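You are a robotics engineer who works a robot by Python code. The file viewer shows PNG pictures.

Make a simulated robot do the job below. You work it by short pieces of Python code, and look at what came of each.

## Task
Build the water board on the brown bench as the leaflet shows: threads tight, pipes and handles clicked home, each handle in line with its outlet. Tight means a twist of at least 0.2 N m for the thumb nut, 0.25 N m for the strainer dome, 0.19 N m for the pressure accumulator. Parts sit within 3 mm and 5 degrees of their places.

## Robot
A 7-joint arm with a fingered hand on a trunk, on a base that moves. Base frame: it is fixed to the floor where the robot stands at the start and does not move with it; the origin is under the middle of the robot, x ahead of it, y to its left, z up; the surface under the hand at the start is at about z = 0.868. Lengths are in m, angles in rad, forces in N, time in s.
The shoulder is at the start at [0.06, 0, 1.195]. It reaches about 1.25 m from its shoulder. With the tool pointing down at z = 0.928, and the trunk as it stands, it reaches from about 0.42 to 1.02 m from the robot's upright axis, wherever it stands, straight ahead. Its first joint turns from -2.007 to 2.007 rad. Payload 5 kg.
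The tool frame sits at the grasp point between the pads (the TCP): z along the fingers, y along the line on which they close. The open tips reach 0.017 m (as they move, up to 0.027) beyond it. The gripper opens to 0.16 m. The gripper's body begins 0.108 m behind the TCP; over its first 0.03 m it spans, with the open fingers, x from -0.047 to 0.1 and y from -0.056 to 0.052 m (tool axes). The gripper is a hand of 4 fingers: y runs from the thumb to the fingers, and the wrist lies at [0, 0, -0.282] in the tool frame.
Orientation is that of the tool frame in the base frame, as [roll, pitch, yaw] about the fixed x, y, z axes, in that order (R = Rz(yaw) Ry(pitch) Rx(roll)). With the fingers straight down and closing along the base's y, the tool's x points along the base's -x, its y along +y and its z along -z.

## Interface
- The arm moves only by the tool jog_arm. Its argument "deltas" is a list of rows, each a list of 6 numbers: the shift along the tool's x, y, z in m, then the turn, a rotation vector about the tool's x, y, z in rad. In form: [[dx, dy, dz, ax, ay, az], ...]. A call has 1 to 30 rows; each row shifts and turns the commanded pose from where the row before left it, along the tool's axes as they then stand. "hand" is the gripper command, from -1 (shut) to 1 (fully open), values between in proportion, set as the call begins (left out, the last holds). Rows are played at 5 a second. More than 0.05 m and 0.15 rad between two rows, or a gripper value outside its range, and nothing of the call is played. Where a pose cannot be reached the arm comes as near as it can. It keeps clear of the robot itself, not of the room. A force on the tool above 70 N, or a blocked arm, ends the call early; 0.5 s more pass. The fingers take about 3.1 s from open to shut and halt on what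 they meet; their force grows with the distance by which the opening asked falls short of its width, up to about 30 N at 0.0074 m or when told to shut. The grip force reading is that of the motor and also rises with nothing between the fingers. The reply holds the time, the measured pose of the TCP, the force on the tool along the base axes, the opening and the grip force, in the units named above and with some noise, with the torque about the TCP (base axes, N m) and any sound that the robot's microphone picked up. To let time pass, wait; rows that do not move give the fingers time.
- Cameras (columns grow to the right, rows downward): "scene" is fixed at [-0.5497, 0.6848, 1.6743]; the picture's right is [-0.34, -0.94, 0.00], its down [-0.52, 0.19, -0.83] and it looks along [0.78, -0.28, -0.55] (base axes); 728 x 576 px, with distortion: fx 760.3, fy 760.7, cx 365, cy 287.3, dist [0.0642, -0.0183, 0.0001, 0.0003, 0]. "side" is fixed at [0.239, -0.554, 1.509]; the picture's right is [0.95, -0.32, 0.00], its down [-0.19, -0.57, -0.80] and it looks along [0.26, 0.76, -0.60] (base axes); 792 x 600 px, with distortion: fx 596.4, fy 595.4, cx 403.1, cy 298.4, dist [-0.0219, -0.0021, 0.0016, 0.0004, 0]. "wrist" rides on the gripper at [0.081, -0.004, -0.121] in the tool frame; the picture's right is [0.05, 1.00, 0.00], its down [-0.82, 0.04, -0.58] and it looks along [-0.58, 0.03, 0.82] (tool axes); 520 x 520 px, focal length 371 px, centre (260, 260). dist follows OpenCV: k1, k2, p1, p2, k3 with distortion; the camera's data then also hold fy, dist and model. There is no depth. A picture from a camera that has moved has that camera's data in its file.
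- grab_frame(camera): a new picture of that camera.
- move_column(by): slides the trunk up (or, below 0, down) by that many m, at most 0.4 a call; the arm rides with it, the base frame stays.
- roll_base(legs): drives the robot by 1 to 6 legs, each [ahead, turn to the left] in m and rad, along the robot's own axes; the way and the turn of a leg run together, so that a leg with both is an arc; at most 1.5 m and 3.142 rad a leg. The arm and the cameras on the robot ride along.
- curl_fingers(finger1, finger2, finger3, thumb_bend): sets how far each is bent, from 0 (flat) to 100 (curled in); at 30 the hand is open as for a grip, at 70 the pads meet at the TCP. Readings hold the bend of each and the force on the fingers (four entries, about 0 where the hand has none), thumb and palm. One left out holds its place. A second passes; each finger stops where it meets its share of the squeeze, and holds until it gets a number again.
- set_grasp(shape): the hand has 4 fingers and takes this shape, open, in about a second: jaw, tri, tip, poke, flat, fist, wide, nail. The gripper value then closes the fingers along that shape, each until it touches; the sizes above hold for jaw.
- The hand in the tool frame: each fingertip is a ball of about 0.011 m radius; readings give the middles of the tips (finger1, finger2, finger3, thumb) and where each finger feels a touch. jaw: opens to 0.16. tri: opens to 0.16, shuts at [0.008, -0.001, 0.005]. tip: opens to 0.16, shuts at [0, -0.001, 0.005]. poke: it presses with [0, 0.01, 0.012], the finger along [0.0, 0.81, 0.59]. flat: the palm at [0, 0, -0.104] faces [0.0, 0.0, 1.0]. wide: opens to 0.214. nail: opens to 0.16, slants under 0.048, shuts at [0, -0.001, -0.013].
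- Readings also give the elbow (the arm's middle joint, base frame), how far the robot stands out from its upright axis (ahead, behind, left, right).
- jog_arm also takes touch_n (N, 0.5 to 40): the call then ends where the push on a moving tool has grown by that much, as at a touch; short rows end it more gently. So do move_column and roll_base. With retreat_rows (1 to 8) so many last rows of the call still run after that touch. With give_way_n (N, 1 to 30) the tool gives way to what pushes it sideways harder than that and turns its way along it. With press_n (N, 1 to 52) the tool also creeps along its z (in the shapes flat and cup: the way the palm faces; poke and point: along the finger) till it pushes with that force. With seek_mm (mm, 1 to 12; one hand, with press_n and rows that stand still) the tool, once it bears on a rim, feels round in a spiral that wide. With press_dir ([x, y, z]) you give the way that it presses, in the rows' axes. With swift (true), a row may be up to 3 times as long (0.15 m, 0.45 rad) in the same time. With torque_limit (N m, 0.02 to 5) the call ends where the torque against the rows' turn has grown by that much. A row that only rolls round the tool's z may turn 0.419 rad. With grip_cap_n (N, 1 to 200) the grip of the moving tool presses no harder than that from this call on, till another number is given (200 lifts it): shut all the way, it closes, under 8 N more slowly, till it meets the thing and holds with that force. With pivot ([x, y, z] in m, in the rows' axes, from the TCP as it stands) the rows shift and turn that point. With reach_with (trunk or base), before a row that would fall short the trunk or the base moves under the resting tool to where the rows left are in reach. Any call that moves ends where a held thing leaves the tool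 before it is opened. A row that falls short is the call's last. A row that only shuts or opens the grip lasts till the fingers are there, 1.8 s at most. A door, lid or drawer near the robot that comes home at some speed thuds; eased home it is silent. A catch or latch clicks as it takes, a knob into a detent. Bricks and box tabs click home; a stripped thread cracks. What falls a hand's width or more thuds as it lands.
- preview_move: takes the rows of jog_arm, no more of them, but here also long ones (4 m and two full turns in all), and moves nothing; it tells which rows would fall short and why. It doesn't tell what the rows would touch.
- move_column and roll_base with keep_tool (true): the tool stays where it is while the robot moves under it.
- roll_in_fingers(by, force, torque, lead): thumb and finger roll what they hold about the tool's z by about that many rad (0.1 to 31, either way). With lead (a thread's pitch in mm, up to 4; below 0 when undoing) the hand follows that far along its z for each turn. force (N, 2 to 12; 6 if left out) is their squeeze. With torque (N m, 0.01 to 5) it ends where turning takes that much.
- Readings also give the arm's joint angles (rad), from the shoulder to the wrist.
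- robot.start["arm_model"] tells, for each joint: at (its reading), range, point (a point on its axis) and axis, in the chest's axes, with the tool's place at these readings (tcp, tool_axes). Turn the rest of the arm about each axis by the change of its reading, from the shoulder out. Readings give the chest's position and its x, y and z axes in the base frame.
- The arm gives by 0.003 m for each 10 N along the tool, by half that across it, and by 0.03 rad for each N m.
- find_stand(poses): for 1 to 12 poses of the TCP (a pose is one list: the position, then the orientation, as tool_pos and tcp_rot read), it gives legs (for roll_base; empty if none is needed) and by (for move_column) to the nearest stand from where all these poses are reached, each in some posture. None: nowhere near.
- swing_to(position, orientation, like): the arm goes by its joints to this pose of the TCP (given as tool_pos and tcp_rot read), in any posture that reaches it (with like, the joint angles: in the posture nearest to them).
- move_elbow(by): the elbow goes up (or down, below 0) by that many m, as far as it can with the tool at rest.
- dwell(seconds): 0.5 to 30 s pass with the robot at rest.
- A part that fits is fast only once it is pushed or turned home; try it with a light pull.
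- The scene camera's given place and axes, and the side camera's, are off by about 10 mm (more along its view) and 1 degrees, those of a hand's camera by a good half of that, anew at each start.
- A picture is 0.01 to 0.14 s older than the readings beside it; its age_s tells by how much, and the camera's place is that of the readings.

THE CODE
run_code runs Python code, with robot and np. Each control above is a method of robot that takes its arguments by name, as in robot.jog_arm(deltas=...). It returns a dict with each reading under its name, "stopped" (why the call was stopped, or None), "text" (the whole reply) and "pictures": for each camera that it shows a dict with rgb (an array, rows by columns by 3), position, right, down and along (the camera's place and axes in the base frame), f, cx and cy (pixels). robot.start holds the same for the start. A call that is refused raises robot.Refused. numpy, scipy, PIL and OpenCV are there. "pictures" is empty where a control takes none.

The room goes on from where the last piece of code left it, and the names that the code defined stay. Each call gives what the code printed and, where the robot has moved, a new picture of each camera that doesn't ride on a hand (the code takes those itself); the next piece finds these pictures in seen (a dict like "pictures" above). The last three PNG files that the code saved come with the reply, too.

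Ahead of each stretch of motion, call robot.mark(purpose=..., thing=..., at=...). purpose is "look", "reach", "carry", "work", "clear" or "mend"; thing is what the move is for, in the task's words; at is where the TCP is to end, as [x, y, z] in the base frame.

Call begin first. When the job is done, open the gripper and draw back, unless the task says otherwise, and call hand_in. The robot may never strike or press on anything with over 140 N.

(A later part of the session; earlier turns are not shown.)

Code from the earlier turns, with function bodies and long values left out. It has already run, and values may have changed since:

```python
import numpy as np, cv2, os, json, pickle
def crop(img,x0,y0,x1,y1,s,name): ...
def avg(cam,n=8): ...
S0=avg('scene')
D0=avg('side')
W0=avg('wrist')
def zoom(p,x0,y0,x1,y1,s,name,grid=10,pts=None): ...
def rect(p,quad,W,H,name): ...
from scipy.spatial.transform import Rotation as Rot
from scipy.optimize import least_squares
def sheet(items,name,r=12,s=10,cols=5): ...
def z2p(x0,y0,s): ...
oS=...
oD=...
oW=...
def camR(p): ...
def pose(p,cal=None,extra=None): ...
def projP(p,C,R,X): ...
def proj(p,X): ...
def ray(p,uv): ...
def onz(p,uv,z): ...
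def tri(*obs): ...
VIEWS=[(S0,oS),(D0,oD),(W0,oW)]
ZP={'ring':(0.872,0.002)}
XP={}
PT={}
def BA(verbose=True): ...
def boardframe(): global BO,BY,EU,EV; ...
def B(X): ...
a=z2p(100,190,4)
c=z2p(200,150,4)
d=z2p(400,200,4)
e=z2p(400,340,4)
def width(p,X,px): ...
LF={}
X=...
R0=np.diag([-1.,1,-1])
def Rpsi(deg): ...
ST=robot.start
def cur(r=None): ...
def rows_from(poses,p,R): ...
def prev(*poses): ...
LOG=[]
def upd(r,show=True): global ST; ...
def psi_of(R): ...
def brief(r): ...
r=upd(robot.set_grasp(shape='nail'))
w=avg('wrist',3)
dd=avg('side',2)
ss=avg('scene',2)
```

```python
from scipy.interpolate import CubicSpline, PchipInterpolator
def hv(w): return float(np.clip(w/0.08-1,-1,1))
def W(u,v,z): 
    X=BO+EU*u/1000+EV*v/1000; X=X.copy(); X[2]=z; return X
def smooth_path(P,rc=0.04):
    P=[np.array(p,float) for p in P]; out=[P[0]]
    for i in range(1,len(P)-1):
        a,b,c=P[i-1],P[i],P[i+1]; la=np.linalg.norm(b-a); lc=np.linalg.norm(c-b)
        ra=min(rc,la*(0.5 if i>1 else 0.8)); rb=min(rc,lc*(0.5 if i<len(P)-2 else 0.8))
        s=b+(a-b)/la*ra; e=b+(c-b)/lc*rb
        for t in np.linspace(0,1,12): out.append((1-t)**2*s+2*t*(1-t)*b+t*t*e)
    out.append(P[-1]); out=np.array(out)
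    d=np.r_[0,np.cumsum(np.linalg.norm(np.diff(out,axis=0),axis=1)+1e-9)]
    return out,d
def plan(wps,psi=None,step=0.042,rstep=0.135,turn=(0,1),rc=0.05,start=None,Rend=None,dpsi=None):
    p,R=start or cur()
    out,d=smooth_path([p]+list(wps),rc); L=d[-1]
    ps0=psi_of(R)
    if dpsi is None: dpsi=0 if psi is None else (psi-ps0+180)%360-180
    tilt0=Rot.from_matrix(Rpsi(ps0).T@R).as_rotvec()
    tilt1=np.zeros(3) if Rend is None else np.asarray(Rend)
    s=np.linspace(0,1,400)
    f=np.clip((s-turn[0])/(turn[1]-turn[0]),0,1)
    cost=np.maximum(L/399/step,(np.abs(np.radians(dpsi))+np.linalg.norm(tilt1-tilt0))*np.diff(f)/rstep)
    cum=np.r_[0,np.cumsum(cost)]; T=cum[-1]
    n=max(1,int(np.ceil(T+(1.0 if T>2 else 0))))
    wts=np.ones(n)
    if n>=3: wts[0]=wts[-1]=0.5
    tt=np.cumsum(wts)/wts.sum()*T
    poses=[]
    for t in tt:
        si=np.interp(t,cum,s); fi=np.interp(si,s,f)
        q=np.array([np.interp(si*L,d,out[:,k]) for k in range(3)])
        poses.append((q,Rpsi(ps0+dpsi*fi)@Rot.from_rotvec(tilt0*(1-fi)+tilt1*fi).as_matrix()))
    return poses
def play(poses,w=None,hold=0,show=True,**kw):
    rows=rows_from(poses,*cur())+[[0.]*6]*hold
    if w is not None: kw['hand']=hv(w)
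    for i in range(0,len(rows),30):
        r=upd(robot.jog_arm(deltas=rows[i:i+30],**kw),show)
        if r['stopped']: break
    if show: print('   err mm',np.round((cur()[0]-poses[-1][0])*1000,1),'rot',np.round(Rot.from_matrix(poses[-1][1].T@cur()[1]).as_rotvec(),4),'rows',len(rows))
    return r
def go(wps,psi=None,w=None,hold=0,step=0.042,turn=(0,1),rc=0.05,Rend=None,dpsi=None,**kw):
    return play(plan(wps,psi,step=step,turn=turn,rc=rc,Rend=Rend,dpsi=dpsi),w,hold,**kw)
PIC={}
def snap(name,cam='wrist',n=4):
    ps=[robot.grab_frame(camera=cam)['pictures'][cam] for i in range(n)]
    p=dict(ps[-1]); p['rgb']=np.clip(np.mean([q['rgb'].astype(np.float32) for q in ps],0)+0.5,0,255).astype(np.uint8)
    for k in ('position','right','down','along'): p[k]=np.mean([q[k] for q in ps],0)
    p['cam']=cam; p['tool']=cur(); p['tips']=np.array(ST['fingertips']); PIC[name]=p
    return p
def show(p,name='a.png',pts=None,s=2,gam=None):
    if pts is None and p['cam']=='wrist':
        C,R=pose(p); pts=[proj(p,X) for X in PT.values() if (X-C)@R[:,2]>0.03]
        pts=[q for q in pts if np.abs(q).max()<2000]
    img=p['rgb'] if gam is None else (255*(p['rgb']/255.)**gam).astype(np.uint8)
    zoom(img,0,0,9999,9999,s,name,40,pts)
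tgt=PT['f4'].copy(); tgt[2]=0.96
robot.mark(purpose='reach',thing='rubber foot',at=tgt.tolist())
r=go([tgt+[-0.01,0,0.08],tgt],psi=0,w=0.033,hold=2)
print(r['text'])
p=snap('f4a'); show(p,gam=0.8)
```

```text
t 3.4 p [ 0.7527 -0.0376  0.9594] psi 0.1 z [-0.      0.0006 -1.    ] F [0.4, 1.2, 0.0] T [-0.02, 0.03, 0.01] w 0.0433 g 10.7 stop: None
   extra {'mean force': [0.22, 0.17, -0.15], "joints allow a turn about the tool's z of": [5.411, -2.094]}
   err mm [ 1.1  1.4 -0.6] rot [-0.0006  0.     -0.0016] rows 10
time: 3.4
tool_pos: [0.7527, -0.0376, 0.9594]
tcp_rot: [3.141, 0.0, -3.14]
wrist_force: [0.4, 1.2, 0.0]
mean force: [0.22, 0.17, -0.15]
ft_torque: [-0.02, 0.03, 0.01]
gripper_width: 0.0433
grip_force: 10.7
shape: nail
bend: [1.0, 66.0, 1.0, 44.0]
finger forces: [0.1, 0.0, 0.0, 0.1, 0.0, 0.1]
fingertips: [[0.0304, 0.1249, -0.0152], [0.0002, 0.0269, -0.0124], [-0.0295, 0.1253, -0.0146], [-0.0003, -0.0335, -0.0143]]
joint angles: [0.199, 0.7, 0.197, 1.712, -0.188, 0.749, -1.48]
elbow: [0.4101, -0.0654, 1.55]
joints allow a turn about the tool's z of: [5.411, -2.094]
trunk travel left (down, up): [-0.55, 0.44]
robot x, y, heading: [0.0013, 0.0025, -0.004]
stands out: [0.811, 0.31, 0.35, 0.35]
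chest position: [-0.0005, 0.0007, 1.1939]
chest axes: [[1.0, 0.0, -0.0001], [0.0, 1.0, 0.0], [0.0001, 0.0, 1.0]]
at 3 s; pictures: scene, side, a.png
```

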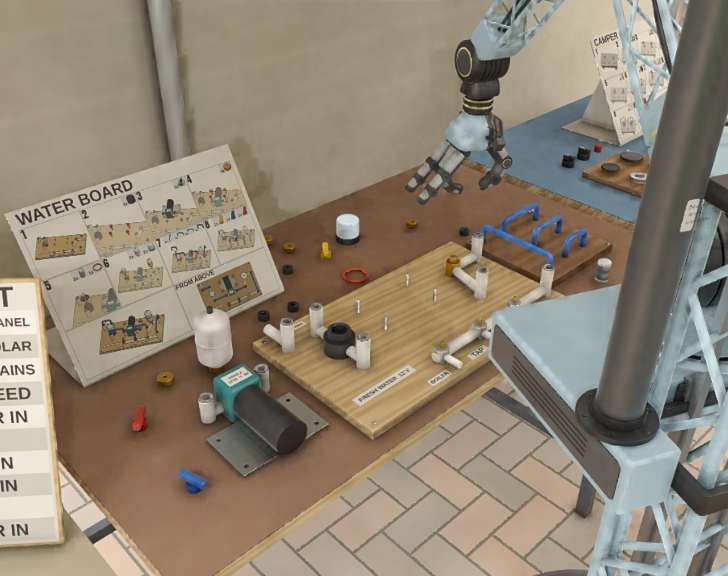

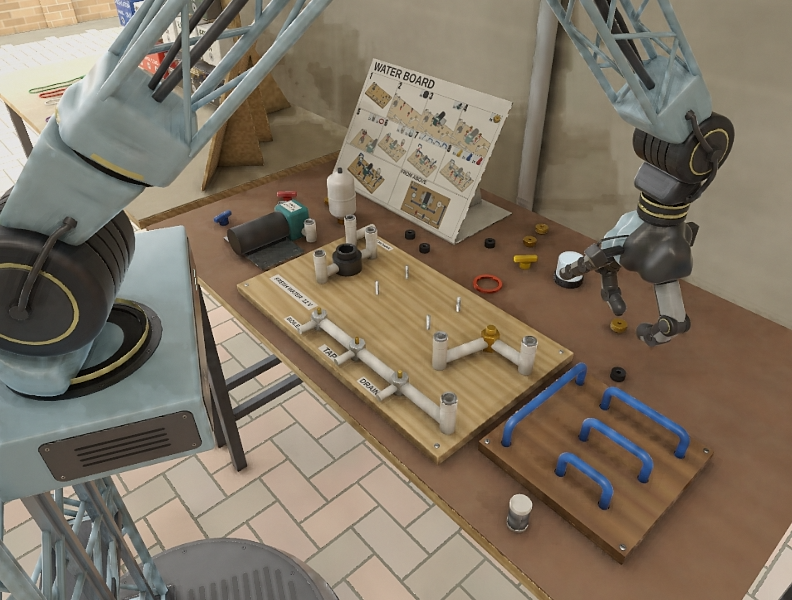

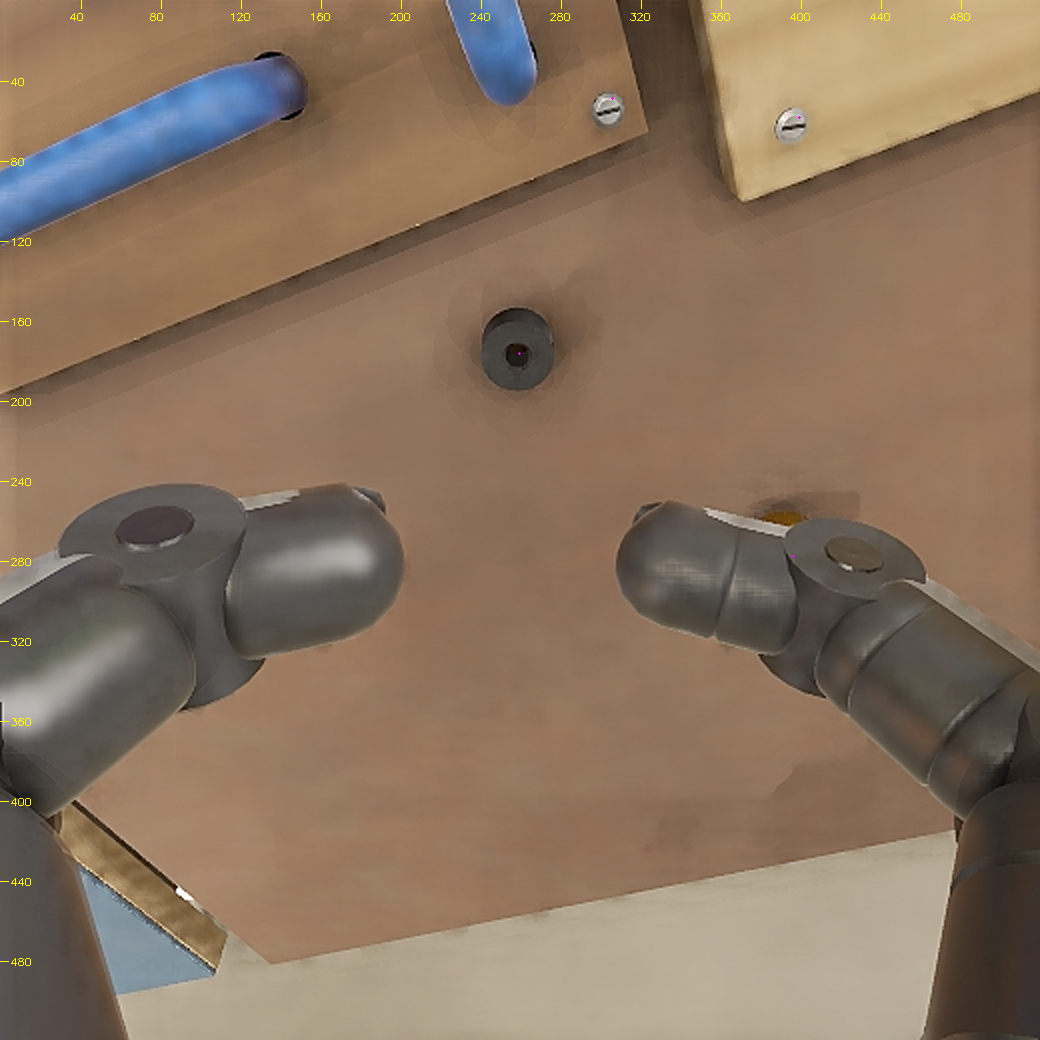

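```python
from scipy.ndimage import map_coordinates, gaussian_filter
def fitcirc(p,X0,r,dr=0.002,sign=0,arc=None,it=3,fixr=False,ax=None,chan=None):
    img=gaussian_filter(p['rgb'].astype(np.float32),(0.7,0.7,0))
    img=np.log(img+12)
    X=np.array(X0,float); e1,e2=(np.array([1.,0,0]),np.array([0,1.,0])) if ax is None else ax
    th=np.linspace(0,2*np.pi,72,endpoint=False) if arc is None else np.radians(np.linspace(arc[0],arc[1],48))
    dirs=np.cos(th)[:,None]*e1+np.sin(th)[:,None]*e2
    for k in range(it):
        rr=r+np.linspace(-dr,dr,41)
        uv=proj(p,X+dirs[:,None,:]*rr[None,:,None])
        V=np.stack([map_coordinates(img[...,c],[uv[...,1],uv[...,0]],order=1,mode='nearest') for c in range(3)],-1)
        G=np.gradient(V,axis=1)
        if chan is not None: g=G@np.array(chan,float)
        else: g=np.linalg.norm(G,axis=-1) if sign==0 else sign*G.mean(-1)
        g=gaussian_filter(g,(0,1.5))
        j=g.argmax(1); q=np.c_[np.cos(th),np.sin(th)]*rr[j][:,None]; ok=(j>0)&(j<40)
        s=least_squares(lambda x:np.linalg.norm(q[ok]-x[:2],axis=1)-(r if fixr else x[2]),[0,0,r],loss='cauchy',f_scale=0.0002,x_scale=0.001)
        E=X+q[:,:1]*e1+q[:,1:]*e2
        X=X+s.x[0]*e1+s.x[1]*e2
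        if not fixr: r=s.x[2]
        dr=max(dr*0.7,0.0008)
    return X,r,float(np.median(np.abs(s.fun))),proj(p,E)
def circ(p,X,r,n=36):
    th=np.linspace(0,2*np.pi,n,endpoint=False); return proj(p,np.array(X)+r*np.c_[np.cos(th),np.sin(th),0*th])
def meas(p,specs,name='b.png',r=30,s=4,gam=0.7):
    o={};items=[]
    for k,uv,rad,kw in specs:
        z=PT[k][2] if k in PT else kw.pop('z')
        X0=onz(p,uv,z) if uv is not None else PT[k]
        X,rr,res,E=fitcirc(p,X0,rad,**kw); o[k]=tuple(proj(p,X))
        print(k,X,'r %.2f res %.2f'%(rr*1000,res*1000),'d',np.round((X-PT.get(k,X))*1000,1))
        items.append((k,p,o[k],E,gam))
    sheet(items,name,r=r,s=s,cols=min(5,len(items)))
    return o
p=PIC['f4a']
o=meas(p,[('f4',(258.5,177),0.0035,dict(sign=1,dr=0.0015)),('bFR',(395,62.5),0.004,dict(dr=0.0015)),('rFL',(304,54),0.004,dict(dr=0.0015))])
print(fitcirc(p,onz(p,o['f4'],0.8793),0.0105,arc=(-100,100))[:3])
VIEWS.append((p,o)); BA(); 
for k in ['f4','bFR','rFL','stFR','stFL','ring']: print(k,PT[k])
```

```text
f4 [ 0.7522 -0.0394  0.8793] r 3.41 res 0.13 d [ 0.6 -0.4  0. ]
bFR [0.6901 0.022  0.8854] r 3.25 res 0.14 d [ 1.8 -1.4  0. ]
rFL [ 0.6884 -0.0214  0.8876] r 3.16 res 0.08 d [ 2.1 -0.6  0. ]
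(array([ 0.7528, -0.0393,  0.8793]), np.float64(0.010544669345645838), 7.844416249963744e-05)
scene 0 rms 0.18 []
side 1 rms 0.15 []
wrist 2 rms 0.21 []
wrist 3 rms 0.12 []
{'scene': array([ 0.0028, -0.0089, -0.0108,  0.0088,  0.0139, -0.0025]), 'side': array([ 0.0004, -0.0087, -0.0118, -0.0093, -0.0088,  0.0012]), 'wrist': array([ 0.0006,  0.0007, -0.0041,  0.0054,  0.0006,  0.0033])}
f4 [ 0.7548 -0.0397  0.8783]
bFR [0.6912 0.0231 0.8844]
rFL [ 0.6894 -0.0213  0.8867]
stFR [0.5779 0.1726 0.9113]
stFL [0.5257 0.292  0.9112]
ring [0.6686 0.2467 0.87  ]
at 3 s; pictures: b.png
```

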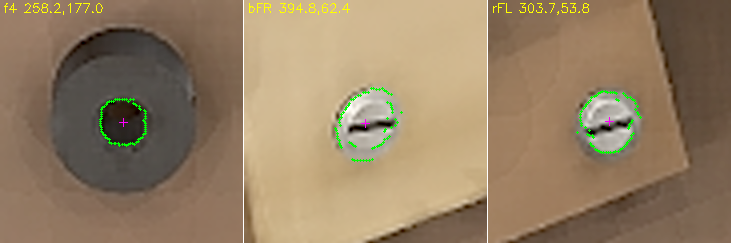

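```python
r=upd(robot.dwell(seconds=0.5)); print(r['fingertips'],r['bend'])
p=snap('f4b')
def T2B(p,x): t,R=p['tool']; return t+R@np.array(x)
def B2T(p,X): t,R=p['tool']; return R.T@(np.array(X)-t)
def fitball(p,xt,rad,arc):
    X=T2B(p,xt); C,R=pose(p); d=X-C; d/=np.linalg.norm(d)
    e1=R[:,0]-d*(d@R[:,0]); e1/=np.linalg.norm(e1); e2=np.cross(d,e1)
    Xf,rr,res,E=fitcirc(p,X,rad,dr=0.003,arc=arc,ax=(e1,e2),chan=(1,0,-1),it=4)
    return proj(p,Xf),rr,res,E,B2T(p,Xf)
its=[]
for nm,i,arc in [('fin',1,(100,235)),('th',3,(-50,70))]:
    uv,rr,res,E,xt=fitball(p,p['tips'][i],0.011,arc); print(nm,uv,proj(p,T2B(p,p['tips'][i])),rr,res,xt,p['tips'][i]); its.append((nm,p,uv,E))
sheet(its,'b.png',r=60,s=4,cols=2)
print(B2T(p,p['position']), p['tool'][1].T@camR(p))
```

```text
t 4.0 p [ 0.7527 -0.0376  0.9595] psi 0.1 z [-0.      0.0006 -1.    ] F [-0.9, 0.0, -0.5] T [-0.03, 0.01, 0.0] w 0.0359 g 3.9 stop: None
   extra {'mean force': [-0.26, -0.01, -0.01]}
[[0.0304, 0.1249, -0.0152], [0.0002, 0.0269, -0.0124], [-0.0295, 0.1253, -0.0146], [0.0005, -0.0342, -0.0142]] [1.0, 67.0, 1.0, 50.0]
fin [336.8394 275.8745] [334.8009 271.2428] 0.010240458394644646 0.00035245750506065696 [-0.0011  0.0277 -0.0136] [ 0.0002  0.0269 -0.0124]
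th [107.7047 281.6554] [170.9132 267.5956] 0.030554621084567177 0.0003167685255152375 [-0.0015 -0.0553 -0.0212] [ 0.0005 -0.0342 -0.0142]
[ 0.0806 -0.0059 -0.1207] [[ 0.0485 -0.8154 -0.5769]
 [ 0.9988  0.0396  0.028 ]
 [ 0.0001 -0.5775  0.8164]]
at 4 s; pictures: scene, side, b.png
```

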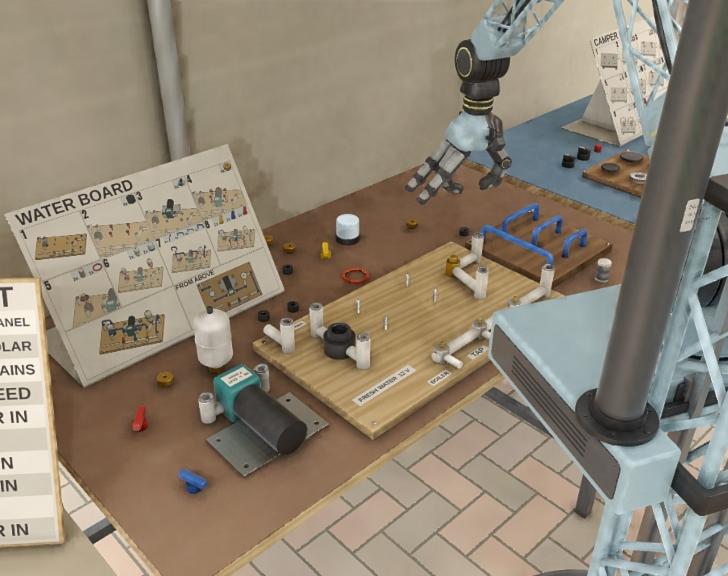

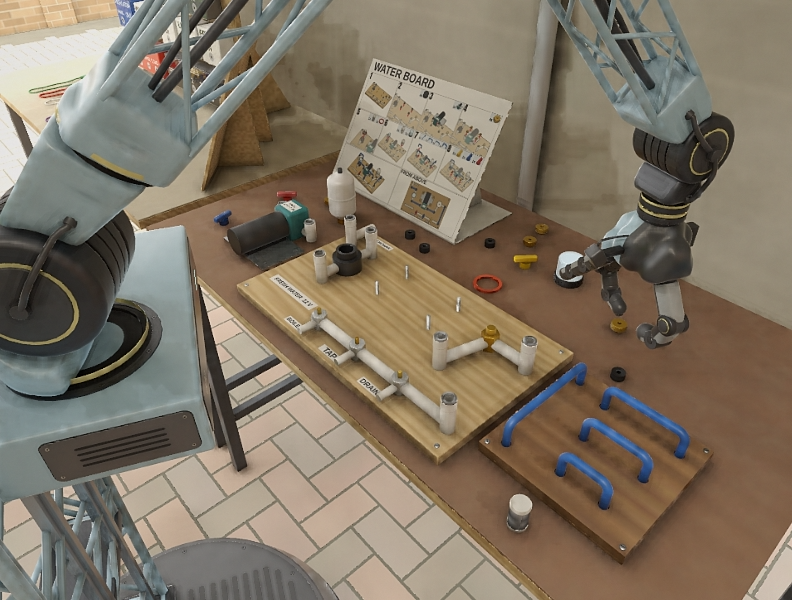

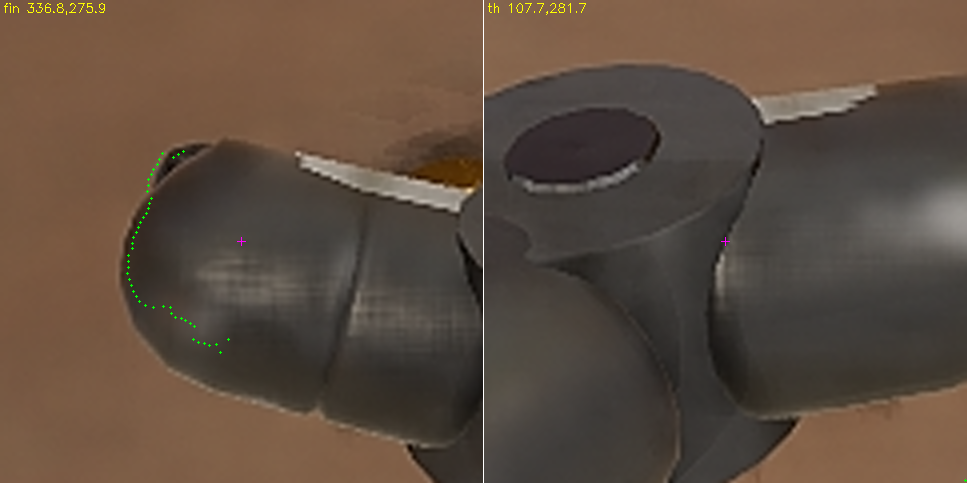

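```python
def fitball2(p,xt,uv0,rad,arc):
    X=T2B(p,xt); C,R=pose(p); dist=np.linalg.norm(X-C); _,d=ray(p,uv0); X=C+d*dist
    e1=R[:,0]-d*(d@R[:,0]); e1/=np.linalg.norm(e1); e2=np.cross(d,e1)
    Xf,rr,res,E=fitcirc(p,X,rad,dr=0.0015,arc=arc,ax=(e1,e2),chan=(1,0,-1),it=3)
    return proj(p,Xf),rr,res,E,B2T(p,Xf)
its=[]
for nm,i,uv0,rad,arc in [('fin',1,(340,283),0.0115,(100,215)),('th',3,(166,281),0.013,(-35,75))]:
    uv,rr,res,E,xt=fitball2(p,p['tips'][i],uv0,rad,arc); print(nm,uv,proj(p,T2B(p,p['tips'][i])),rr,res,xt,p['tips'][i]); its.append((nm,p,uv,E))
sheet(its,'b.png',r=60,s=5,cols=2)
dd=snap('d','side',3); 
zoom(dd,540,230,720,390,6,'c.png',0,[proj(dd,T2B(p,t)) for t in p['tips']])
ss=snap('s','scene',3); 
zoom(ss,390,120,540,250,7,'a.png',0,[proj(ss,T2B(p,t)) for t in p['tips']])
```

```text
fin [336.3756 286.0224] [334.8009 271.2428] 0.010735554041242901 0.00013363051905465433 [-0.0041  0.0276 -0.0159] [ 0.0002  0.0269 -0.0124]
th [159.8781 283.2897] [170.9132 267.5956] 0.013076412135691322 9.513004708435694e-05 [-0.0037 -0.0378 -0.0184] [ 0.0005 -0.0342 -0.0142]
at 4 s; pictures: b.png, c.png, a.png
```

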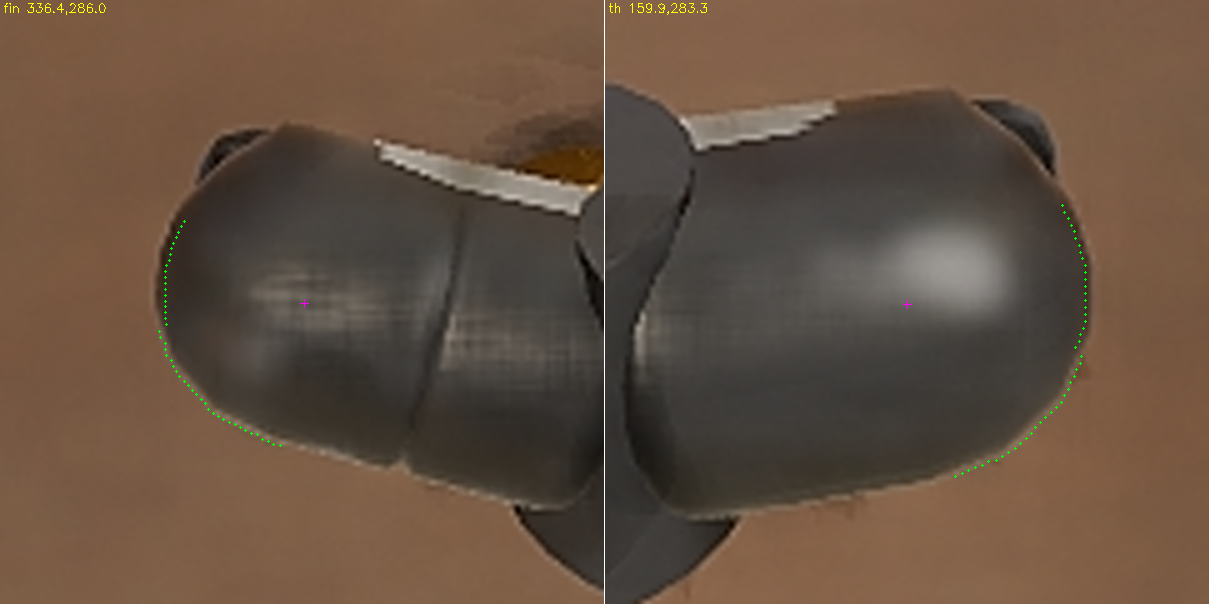

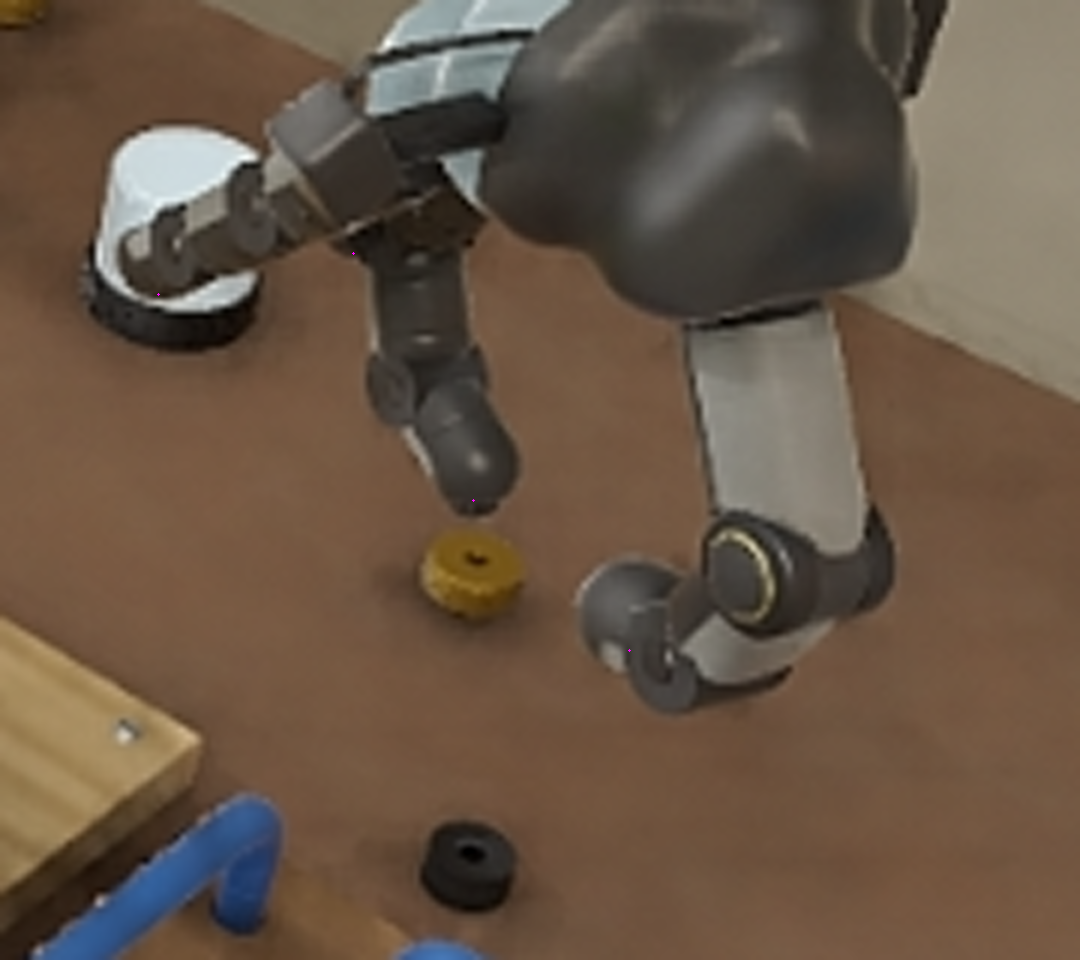

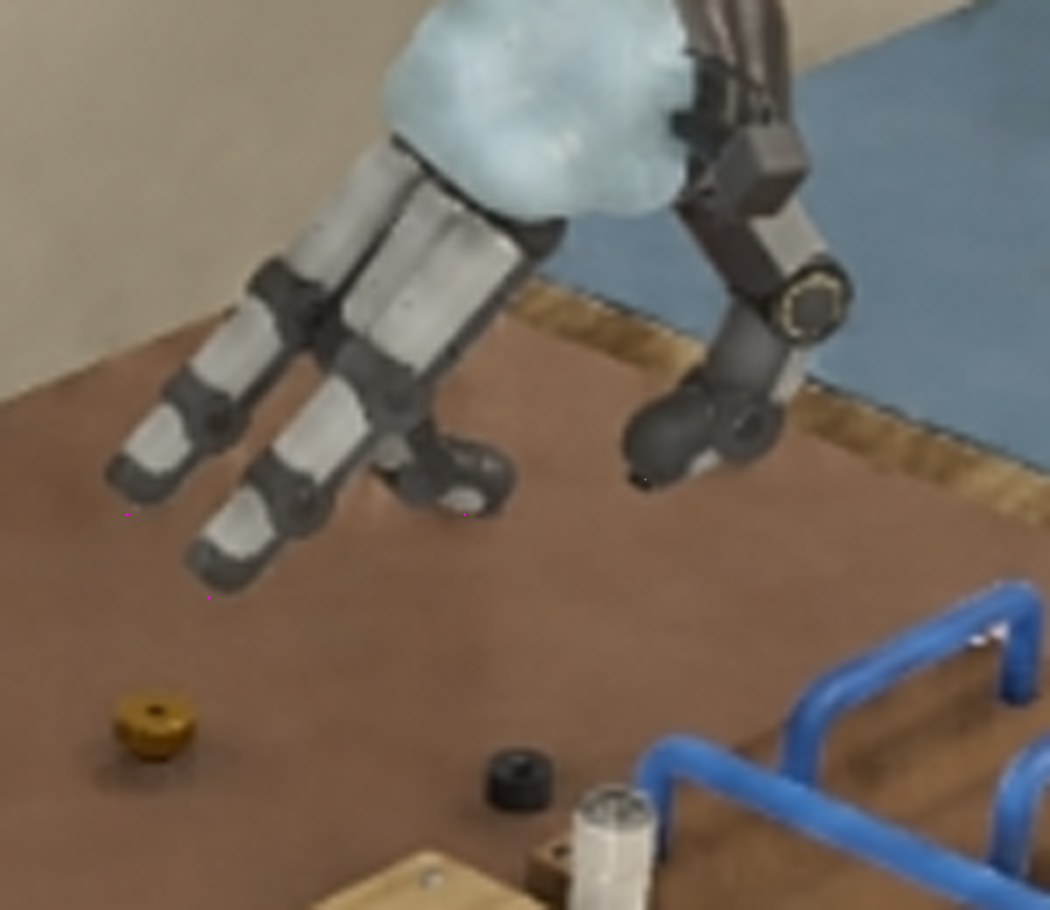

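```python
d_=z2p(540,230,6); s_=z2p(390,120,7)
for i,nm in enumerate(['tA1','tA2','tA3','tAt']): XP[nm]=(T2B(p,p['tips'][i]),0.0007)
oD.update(tA2=d_(478,462),tAt=d_(629,607),tA1=d_(158,257))
oS.update(tA1=s_(226,556),tA3=s_(143,470),tA2=s_(479,476),tAt=s_(664,444))
VIEWS[3][1].update(tA2=(337.5,284.5),tAt=(162,281.5))
for k in XP: PT[k]=XP[k][0].copy()
ZP.clear()
BA()
for k in ['f4','bFR','rFL','stFR','stFL','ring']: print(k,PT[k])
for k in XP: print(k,(PT[k]-XP[k][0])*1000)
W0['tool']=cur(robot.start); W0['tips']=np.array(robot.start['fingertips'])
T0=[T2B(W0,t) for t in W0['tips']]
zoom(D0,490,100,660,250,6,'c.png',10,[proj(D0,t) for t in T0])
zoom(S0,420,50,560,140,8,'a.png',10,[proj(S0,t) for t in T0])
zoom(W0,0,100,520,400,2.5,'b.png',20,[proj(W0,t) for t in T0])
```

```text
scene 0 rms 0.20 []
side 1 rms 0.14 []
wrist 2 rms 0.18 []
wrist 3 rms 0.12 []
{'scene': array([ 0.0002,  0.0009, -0.0147,  0.007 ,  0.0125, -0.0043]), 'side': array([ 0.0031,  0.0008, -0.0082, -0.0097, -0.0107,  0.0012]), 'wrist': array([ 0.0012, -0.0037,  0.0072,  0.0062,  0.0023,  0.0035])}
f4 [ 0.7591 -0.0384  0.8626]
bFR [0.6944 0.0252 0.8692]
rFL [ 0.6927 -0.0198  0.8713]
stFR [0.5803 0.1756 0.8961]
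stFL [0.5275 0.296  0.8961]
ring [0.6718 0.2507 0.8541]
tA1 [-0.2582 -0.1364  0.0148]
tA2 [ 0.2054 -0.4098 -0.5055]
tA3 [0.3016 0.0485 0.5591]
tAt [-0.1911  0.4973  0.0428]
at 4 s; pictures: c.png, a.png, b.png
```

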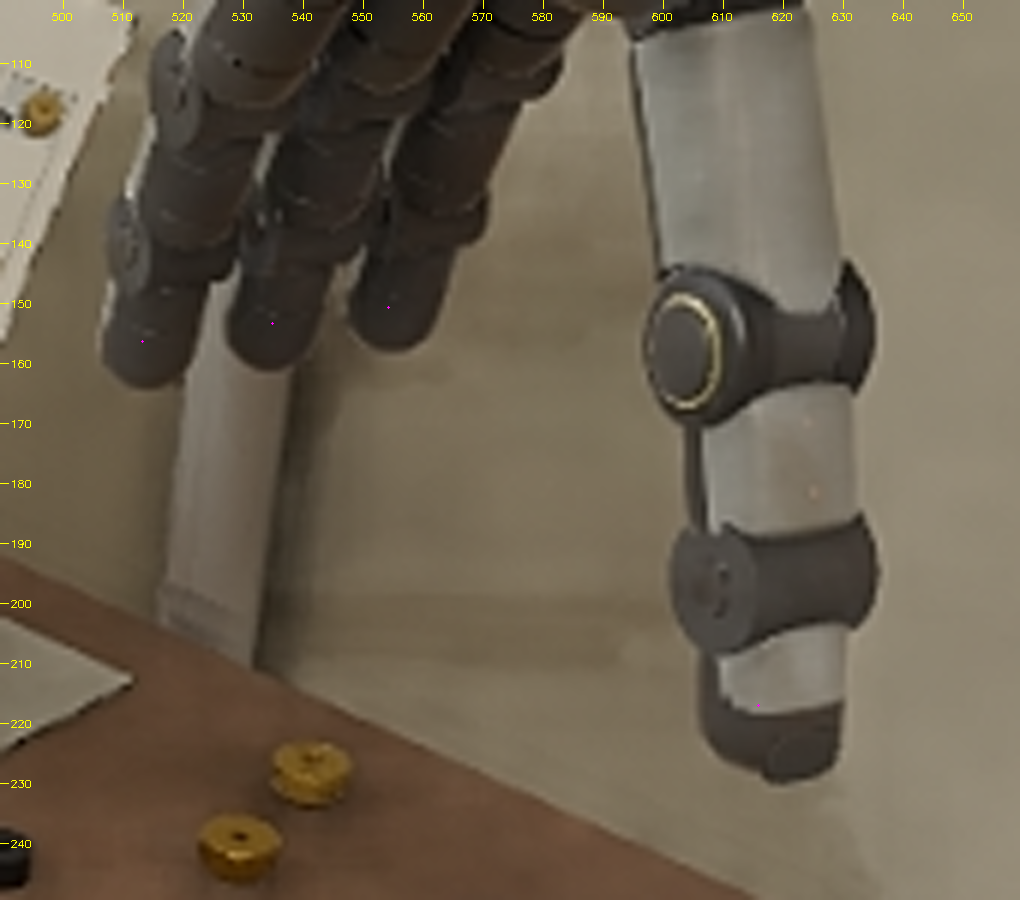

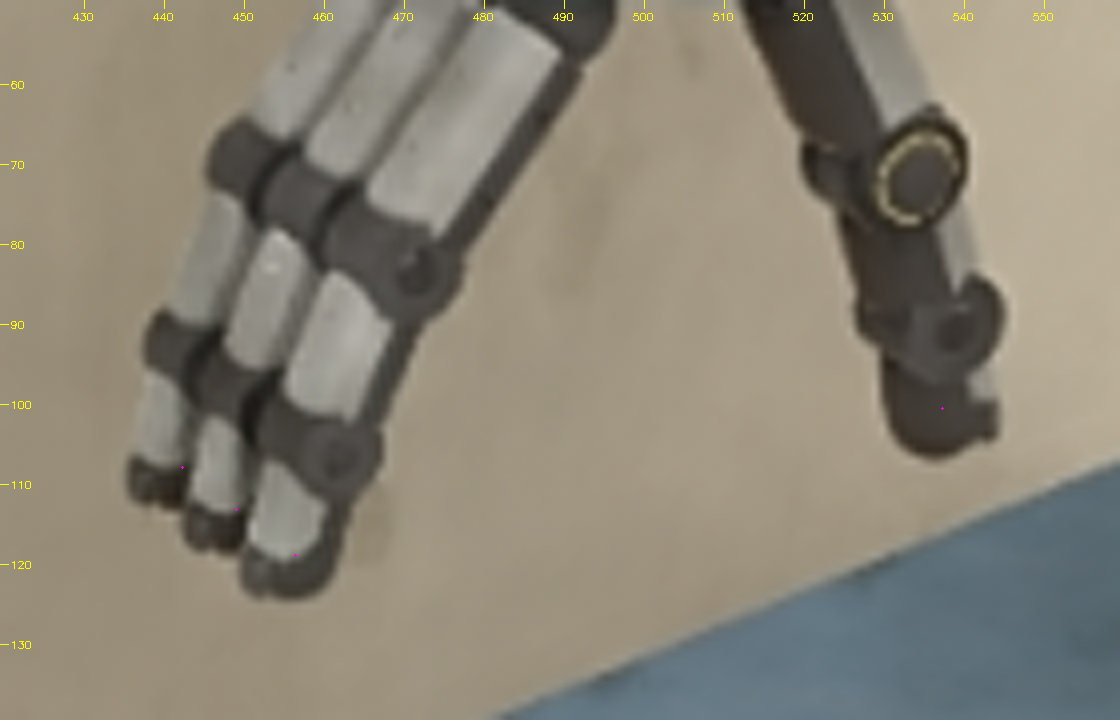

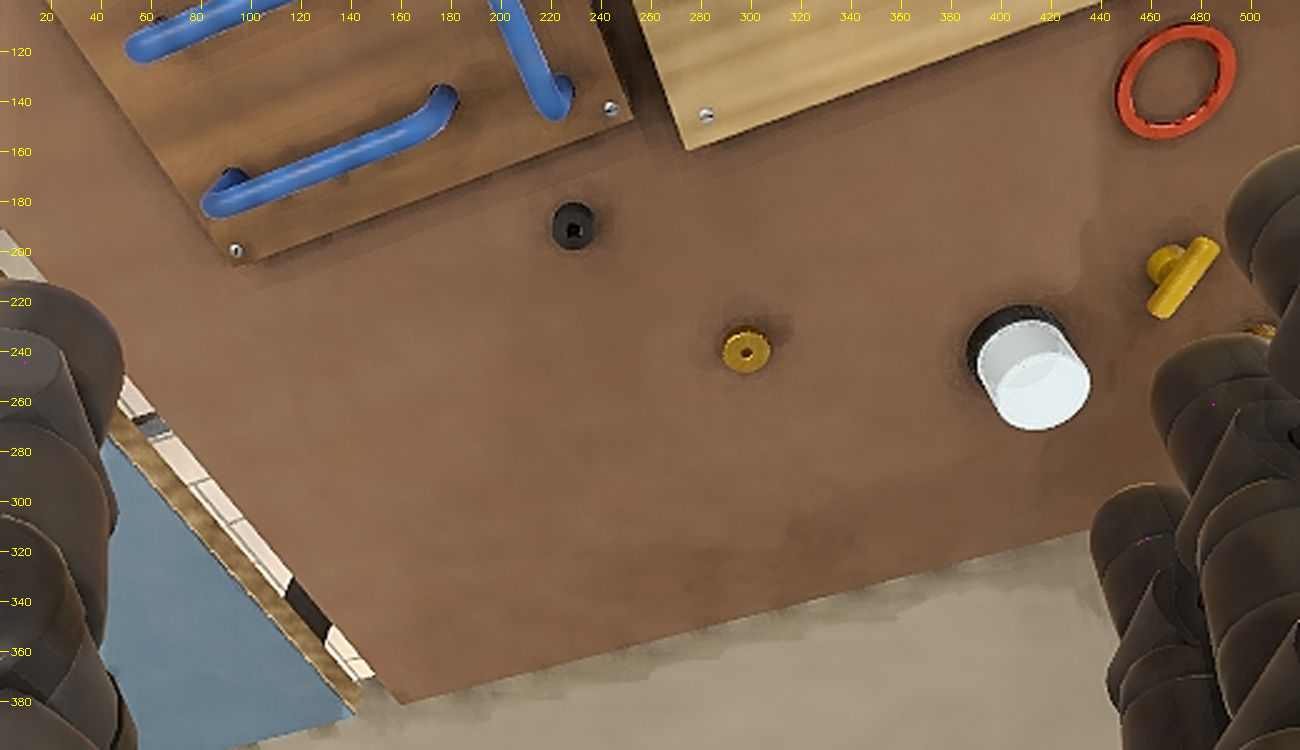

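```python
for i,nm in enumerate(['t01','t02','t03','t0t']): XP[nm]=(T0[i],0.0008); PT[nm]=T0[i].copy()
d_=z2p(490,100,6); s_=z2p(420,50,8); w_=z2p(0,100,2.5)
oD.update(t01=d_(147,343),t02=d_(271,326),t03=d_(393,308),t0t=d_(763,708))
oS.update(t01=s_(293,553),t0t=s_(935,406))
oW.update(t02=w_(1220,400),t03=w_(1151,540),t0t=w_(33,360))
ZP['bFR']=(0.8688,0.0008)
BA(); boardframe(); print(np.degrees(BY),BO)
for k,v in PT.items():
    if k not in XP: print(k,v,np.round(B(v),1))
for k in XP: print(k,(PT[k]-XP[k][0])*1000)
print(B2T(PIC['f4a'],PT['f4']), PIC['f4a']['extra'])
```

```text
scene 0 rms 0.20 []
side 1 rms 0.14 []
wrist 2 rms 0.18 []
wrist 3 rms 0.13 []
{'scene': array([ 0.0012,  0.0028, -0.0154,  0.0081,  0.0119, -0.0031]), 'side': array([ 0.0001,  0.0001, -0.0097, -0.0106, -0.0083,  0.0009]), 'wrist': array([ 0.0006, -0.0034,  0.0072,  0.0071,  0.0034,  0.0032])}
23.541215479808717 [0.4675 0.1986 0.8689]
acc [0.4733 0.5705 0.9763] [-338.6  153.9  976.3]
bFL [0.4952 0.4822 0.8689] [-249.   138.7  868.9]
bFR [0.6943 0.025  0.8689] [249.7 138.6 868.9]
bNL [0.2407 0.3721 0.8689] [-249.7 -138.7  868.9]
bNR [ 0.4398 -0.085   0.8689] [ 248.9 -138.6  868.9]
dome [0.824  0.2146 0.8987] [127.7 333.2 898.7]
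f1 [0.5903 0.4602 0.8624] [-190.8  217.1  862.4]
f2 [0.6007 0.4009 0.8624] [-132.3  202.9  862.4]
f3 [0.735  0.3745 0.8624] [-54.5 315.5 862.4]
f4 [ 0.7591 -0.0386  0.8624] [334.  172.6 862.4]
n1 [0.4624 0.6568 0.8651] [-422.1  178.4  865.1]
n2 [0.8607 0.3851 0.8651] [-13.9 435.  865.1]
n3 [0.8122 0.3493 0.8651] [ -0.4 376.2 865.1]
n4 [0.8275 0.0593 0.8651] [271.5 274.4 865.1]
pA [0.39   0.5095 0.899 ] [-316.    53.2  899. ]
pB [0.3504 0.6069 0.899 ] [-421.    55.7  899. ]
rFL [ 0.6927 -0.02    0.8707] [290.4 119.1 870.7]
rFR [ 0.7757 -0.2109  0.8707] [498.5 119.  870.7]
rNL [ 0.5061 -0.1016  0.8707] [290.6 -84.5 870.7]
rNR [ 0.5887 -0.2921  0.8707] [498.2 -84.8 870.7]
ring [0.6717 0.2506 0.854 ] [ 33.9 207.9 854. ]
sAccIn [0.4991 0.0587 0.929 ] [140.9 -26.9 929. ]
sAccOut [0.6198 0.0062 0.929 ] [237.2  62.8 929. ]
sMan [ 0.4648 -0.0612  0.929 ] [ 237.1 -106.3  929. ]
sStrIn [0.4865 0.388  0.929 ] [-166.    93.1  929. ]
sStrOut [0.377  0.3409 0.929 ] [-166.7  -26.2  929. ]
sTank [0.4603 0.4474 0.929 ] [-231.    92.8  929. ]
scr [ 0.4957 -0.2148  0.8927] [ 390.3 -139.3  892.7]
stFL [0.5273 0.296  0.8959] [-65.4  93.7 895.9]
stFR [0.58   0.1755 0.8959] [ 66.1  94.  895.9]
stNL [0.4613 0.268  0.8959] [-66.1  22.  895.9]
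stNR [0.5139 0.1473 0.8959] [ 65.6  22.1 895.9]
str [0.4315 0.364  0.9127] [-166.    33.1  912.7]
tee [0.5908 0.0729 0.9085] [164.5  62.9 908.5]
v1 [0.3461 0.211  0.9065] [ -59.8 -106.4  906.5]
v2 [0.3857 0.1195 0.9065] [  39.8 -106.6  906.5]
v3 [0.4252 0.0279 0.9065] [ 139.6 -106.9  906.5]
tA1 [-0.4024 -0.2314  0.0198]
tA2 [ 0.1762 -0.6839 -0.4941]
tA3 [ 0.2141 -0.1139  0.5355]
tAt [-0.2363  0.2568  0.1084]
t01 [ 0.0875 -0.2097  0.0775]
t02 [-0.4791  0.4806 -0.1267]
t03 [0.5055 0.2358 0.2607]
t0t [ 0.3182  0.451  -0.3713]
[-0.0064 -0.0011  0.097 ] [ 0.0001 -0.0001  0.     -0.0001  0.0001  0.0001]
at 4 s; pictures: none, as the robot has not moved
```

```python
ZT=0.850; ZB=0.868
def tcp_for(X,off,psi,z):
    q=np.array(X,float)-Rpsi(psi)@np.array([off[0],off[1],0]); q[2]=z; return q
tgt=tcp_for(PT['f4'],(0,-0.0025),0,ZT+0.005)
robot.mark(purpose='reach',thing='rubber foot',at=tgt.tolist())
r=go([tgt+[0,0,0.04],tgt],psi=0,step=0.03)
p=snap('f4c'); 
X,rr,res,E=fitcirc(p,PT['f4'],0.0035,sign=1,dr=0.0015); print(X,rr,res,'tool',B2T(p,X),'cam',B2T(p,p['position']))
show(p,gam=0.8,pts=E); print(ST['fingertips'])
```

```text
t 5.5 p [ 0.7584 -0.0396  0.8545] psi 0.1 z [ 0.     -0.0016 -1.    ] F [0.4, -0.1, 0.8] T [-0.03, 0.01, 0.02] w 0.0317 g 0.2 stop: None
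   extra {"joints allow a turn about the tool's z of": [5.411, -2.094]}
   err mm [-0.7 -3.5 -0.5] rot [ 0.0016 -0.     -0.0016] rows 5
[ 0.759  -0.039   0.8624] 0.0035390414696016724 8.661568304556212e-05 tool [-0.0006  0.0005 -0.0079] cam [ 0.0806 -0.0042 -0.121 ]
[[0.0304, 0.1249, -0.0152], [0.0002, 0.0269, -0.0124], [-0.0295, 0.1253, -0.0146], [0.0002, -0.03, -0.0136]]
at 6 s; pictures: scene, side, a.png
```

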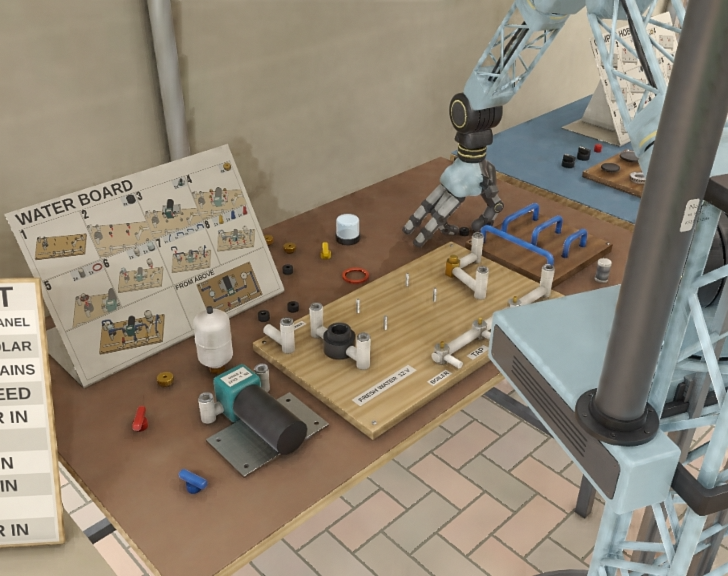

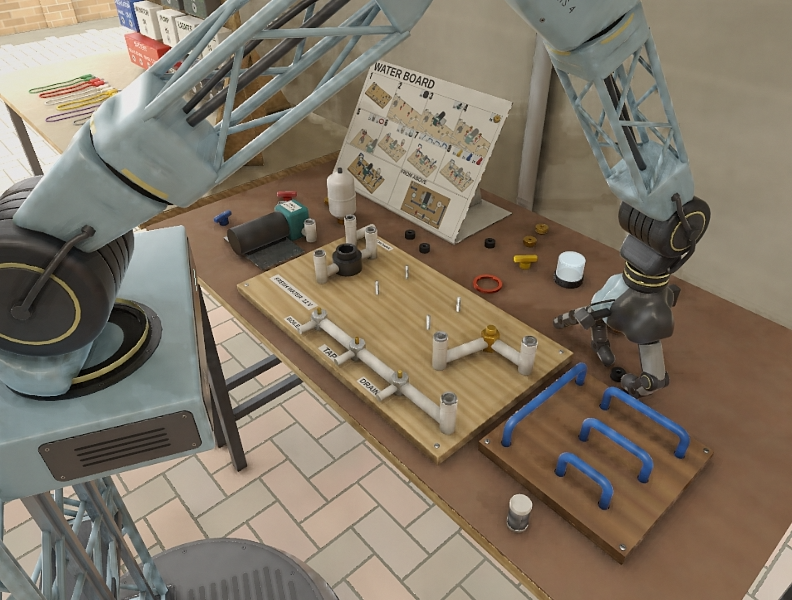

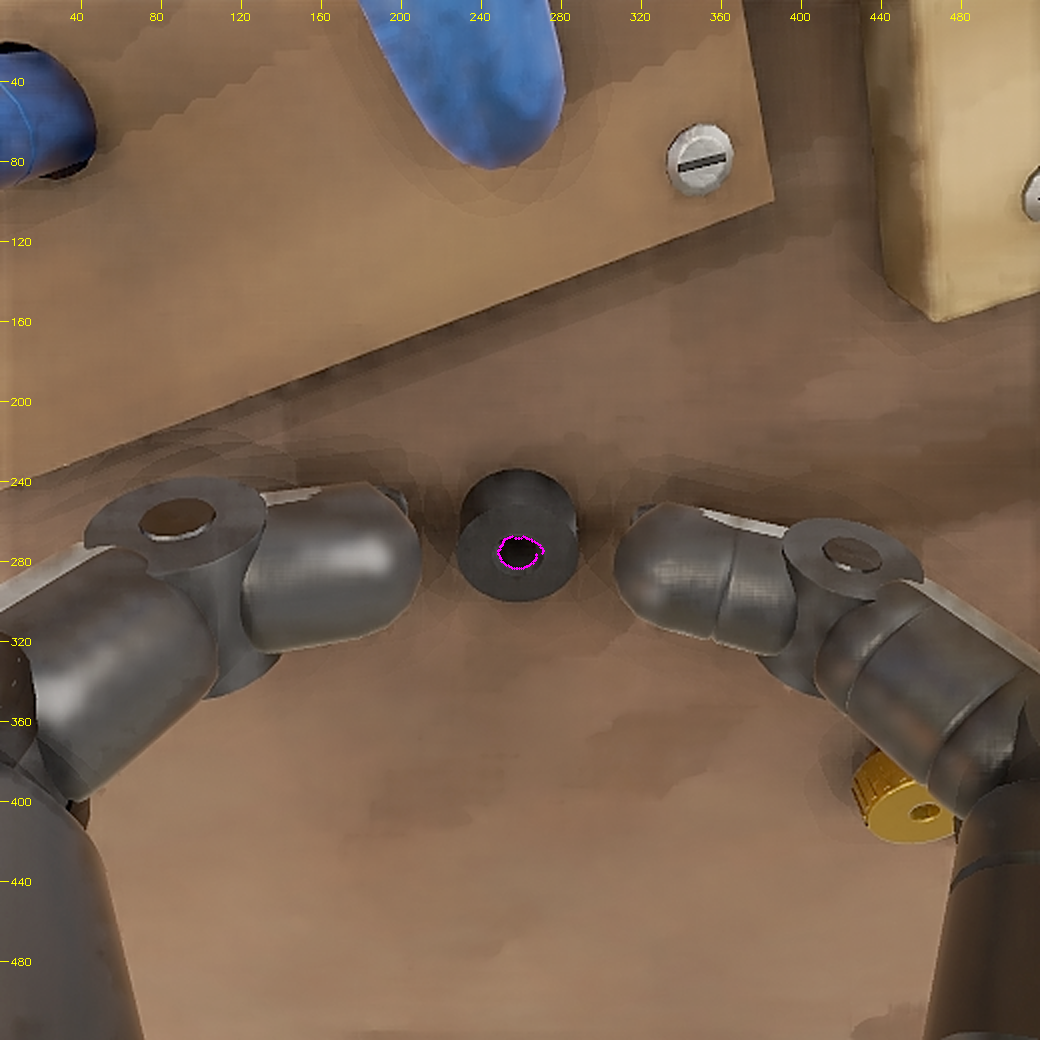

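```python
Z6=[0.]*6
def jog(rows,show=True,**kw): return upd(robot.jog_arm(deltas=[list(map(float,x)) for x in rows],**kw),show)
r=jog([Z6]*4,press_n=3)
print(r['text'])
r=jog([Z6]*5,press_n=3,hand=-1,grip_cap_n=5)
print(r['text'])
p=snap('f4d'); zoom(p,130,180,390,380,4,'a.png',20)
```

```text
t 6.7 p [ 0.7586 -0.0396  0.8507] psi 0.1 z [-0.      0.0006 -1.    ] F [-0.4, -0.4, 0.6] T [0.01, 0.01, 0.03] w 0.0317 g 0.2 stop: None
   extra {'mean force': [0.32, -0.18, -0.01], "joints allow a turn about the tool's z of": [5.411, -2.094]}
time: 6.7
tool_pos: [0.7586, -0.0396, 0.8507]
tcp_rot: [3.141, 0.0, -3.14]
wrist_force: [-0.4, -0.4, 0.6]
mean force: [0.32, -0.18, -0.01]
ft_torque: [0.01, 0.01, 0.03]
gripper_width: 0.0317
grip_force: 0.2
shape: nail
bend: [1.0, 67.0, 1.0, 52.0]
finger forces: [0.1, 0.1, 0.1, 0.0, 0.0, 0.0]
fingertips: [[0.0304, 0.1249, -0.0152], [0.0002, 0.0269, -0.0124], [-0.0295, 0.1253, -0.0146], [0.0002, -0.03, -0.0136]]
joint angles: [0.176, 0.864, 0.168, 1.691, -0.227, 0.606, -1.45]
elbow: [0.46, -0.0635, 1.4875]
joints allow a turn about the tool's z of: [5.411, -2.094]
trunk travel left (down, up): [-0.55, 0.44]
robot x, y, heading: [0.0013, 0.0025, -0.004]
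stands out: [0.818, 0.31, 0.35, 0.35]
chest position: [-0.0004, 0.0007, 1.1939]
chest axes: [[1.0, 0.0, -0.0002], [0.0, 1.0, 0.0], [0.0002, 0.0, 1.0]]
t 9.3 p [ 0.7583 -0.0362  0.852 ] psi 0.1 z [ 0.001   0.0186 -0.9998] F [0.2, 1.6, 6.6] T [0.68, -0.03, 0.01] w 0.0163 g 5.6 stop: None
   extra {'mean force': [-0.31, 2.52, 5.52], 'touch': [[0.0298, 0.1105, 0.0051], [-0.0001, 0.0092, -0.0118], [-0.0309, 0.1096, 0.005], [-0.0003, -0.0118, -0.0126]], "joints allow a turn about the tool's z of": [5.411, -2.094]}
time: 9.3
tool_pos: [0.7583, -0.0362, 0.852]
tcp_rot: [3.123, 0.001, -3.14]
wrist_force: [0.2, 1.6, 6.6]
mean force: [-0.31, 2.52, 5.52]
ft_torque: [0.68, -0.03, 0.01]
gripper_width: 0.0163
grip_force: 5.6
shape: nail
bend: [14.0, 72.0, 14.0, 56.0]
finger forces: [3.1, 4.0, 3.1, 0.1, 3.9, 0.0]
fingertips: [[0.0297, 0.1104, -0.004], [-0.0004, 0.0167, -0.0119], [-0.0289, 0.1095, -0.0035], [-0.0002, -0.0224, -0.0138]]
touch: [[0.0298, 0.1105, 0.0051], [-0.0001, 0.0092, -0.0118], [-0.0309, 0.1096, 0.005], [-0.0003, -0.0118, -0.0126]]
joint angles: [0.195, 0.862, 0.188, 1.689, -0.215, 0.607, -1.466]
elbow: [0.4597, -0.072, 1.4871]
joints allow a turn about the tool's z of: [5.411, -2.094]
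trunk travel left (down, up): [-0.55, 0.44]
robot x, y, heading: [0.0013, 0.0025, -0.004]
stands out: [0.817, 0.31, 0.35, 0.35]
chest position: [-0.0008, 0.0008, 1.194]
chest axes: [[1.0, 0.0, 0.0002], [0.0, 1.0, -0.0002], [-0.0002, 0.0002, 1.0]]
at 9 s; pictures: scene, side, a.png
```

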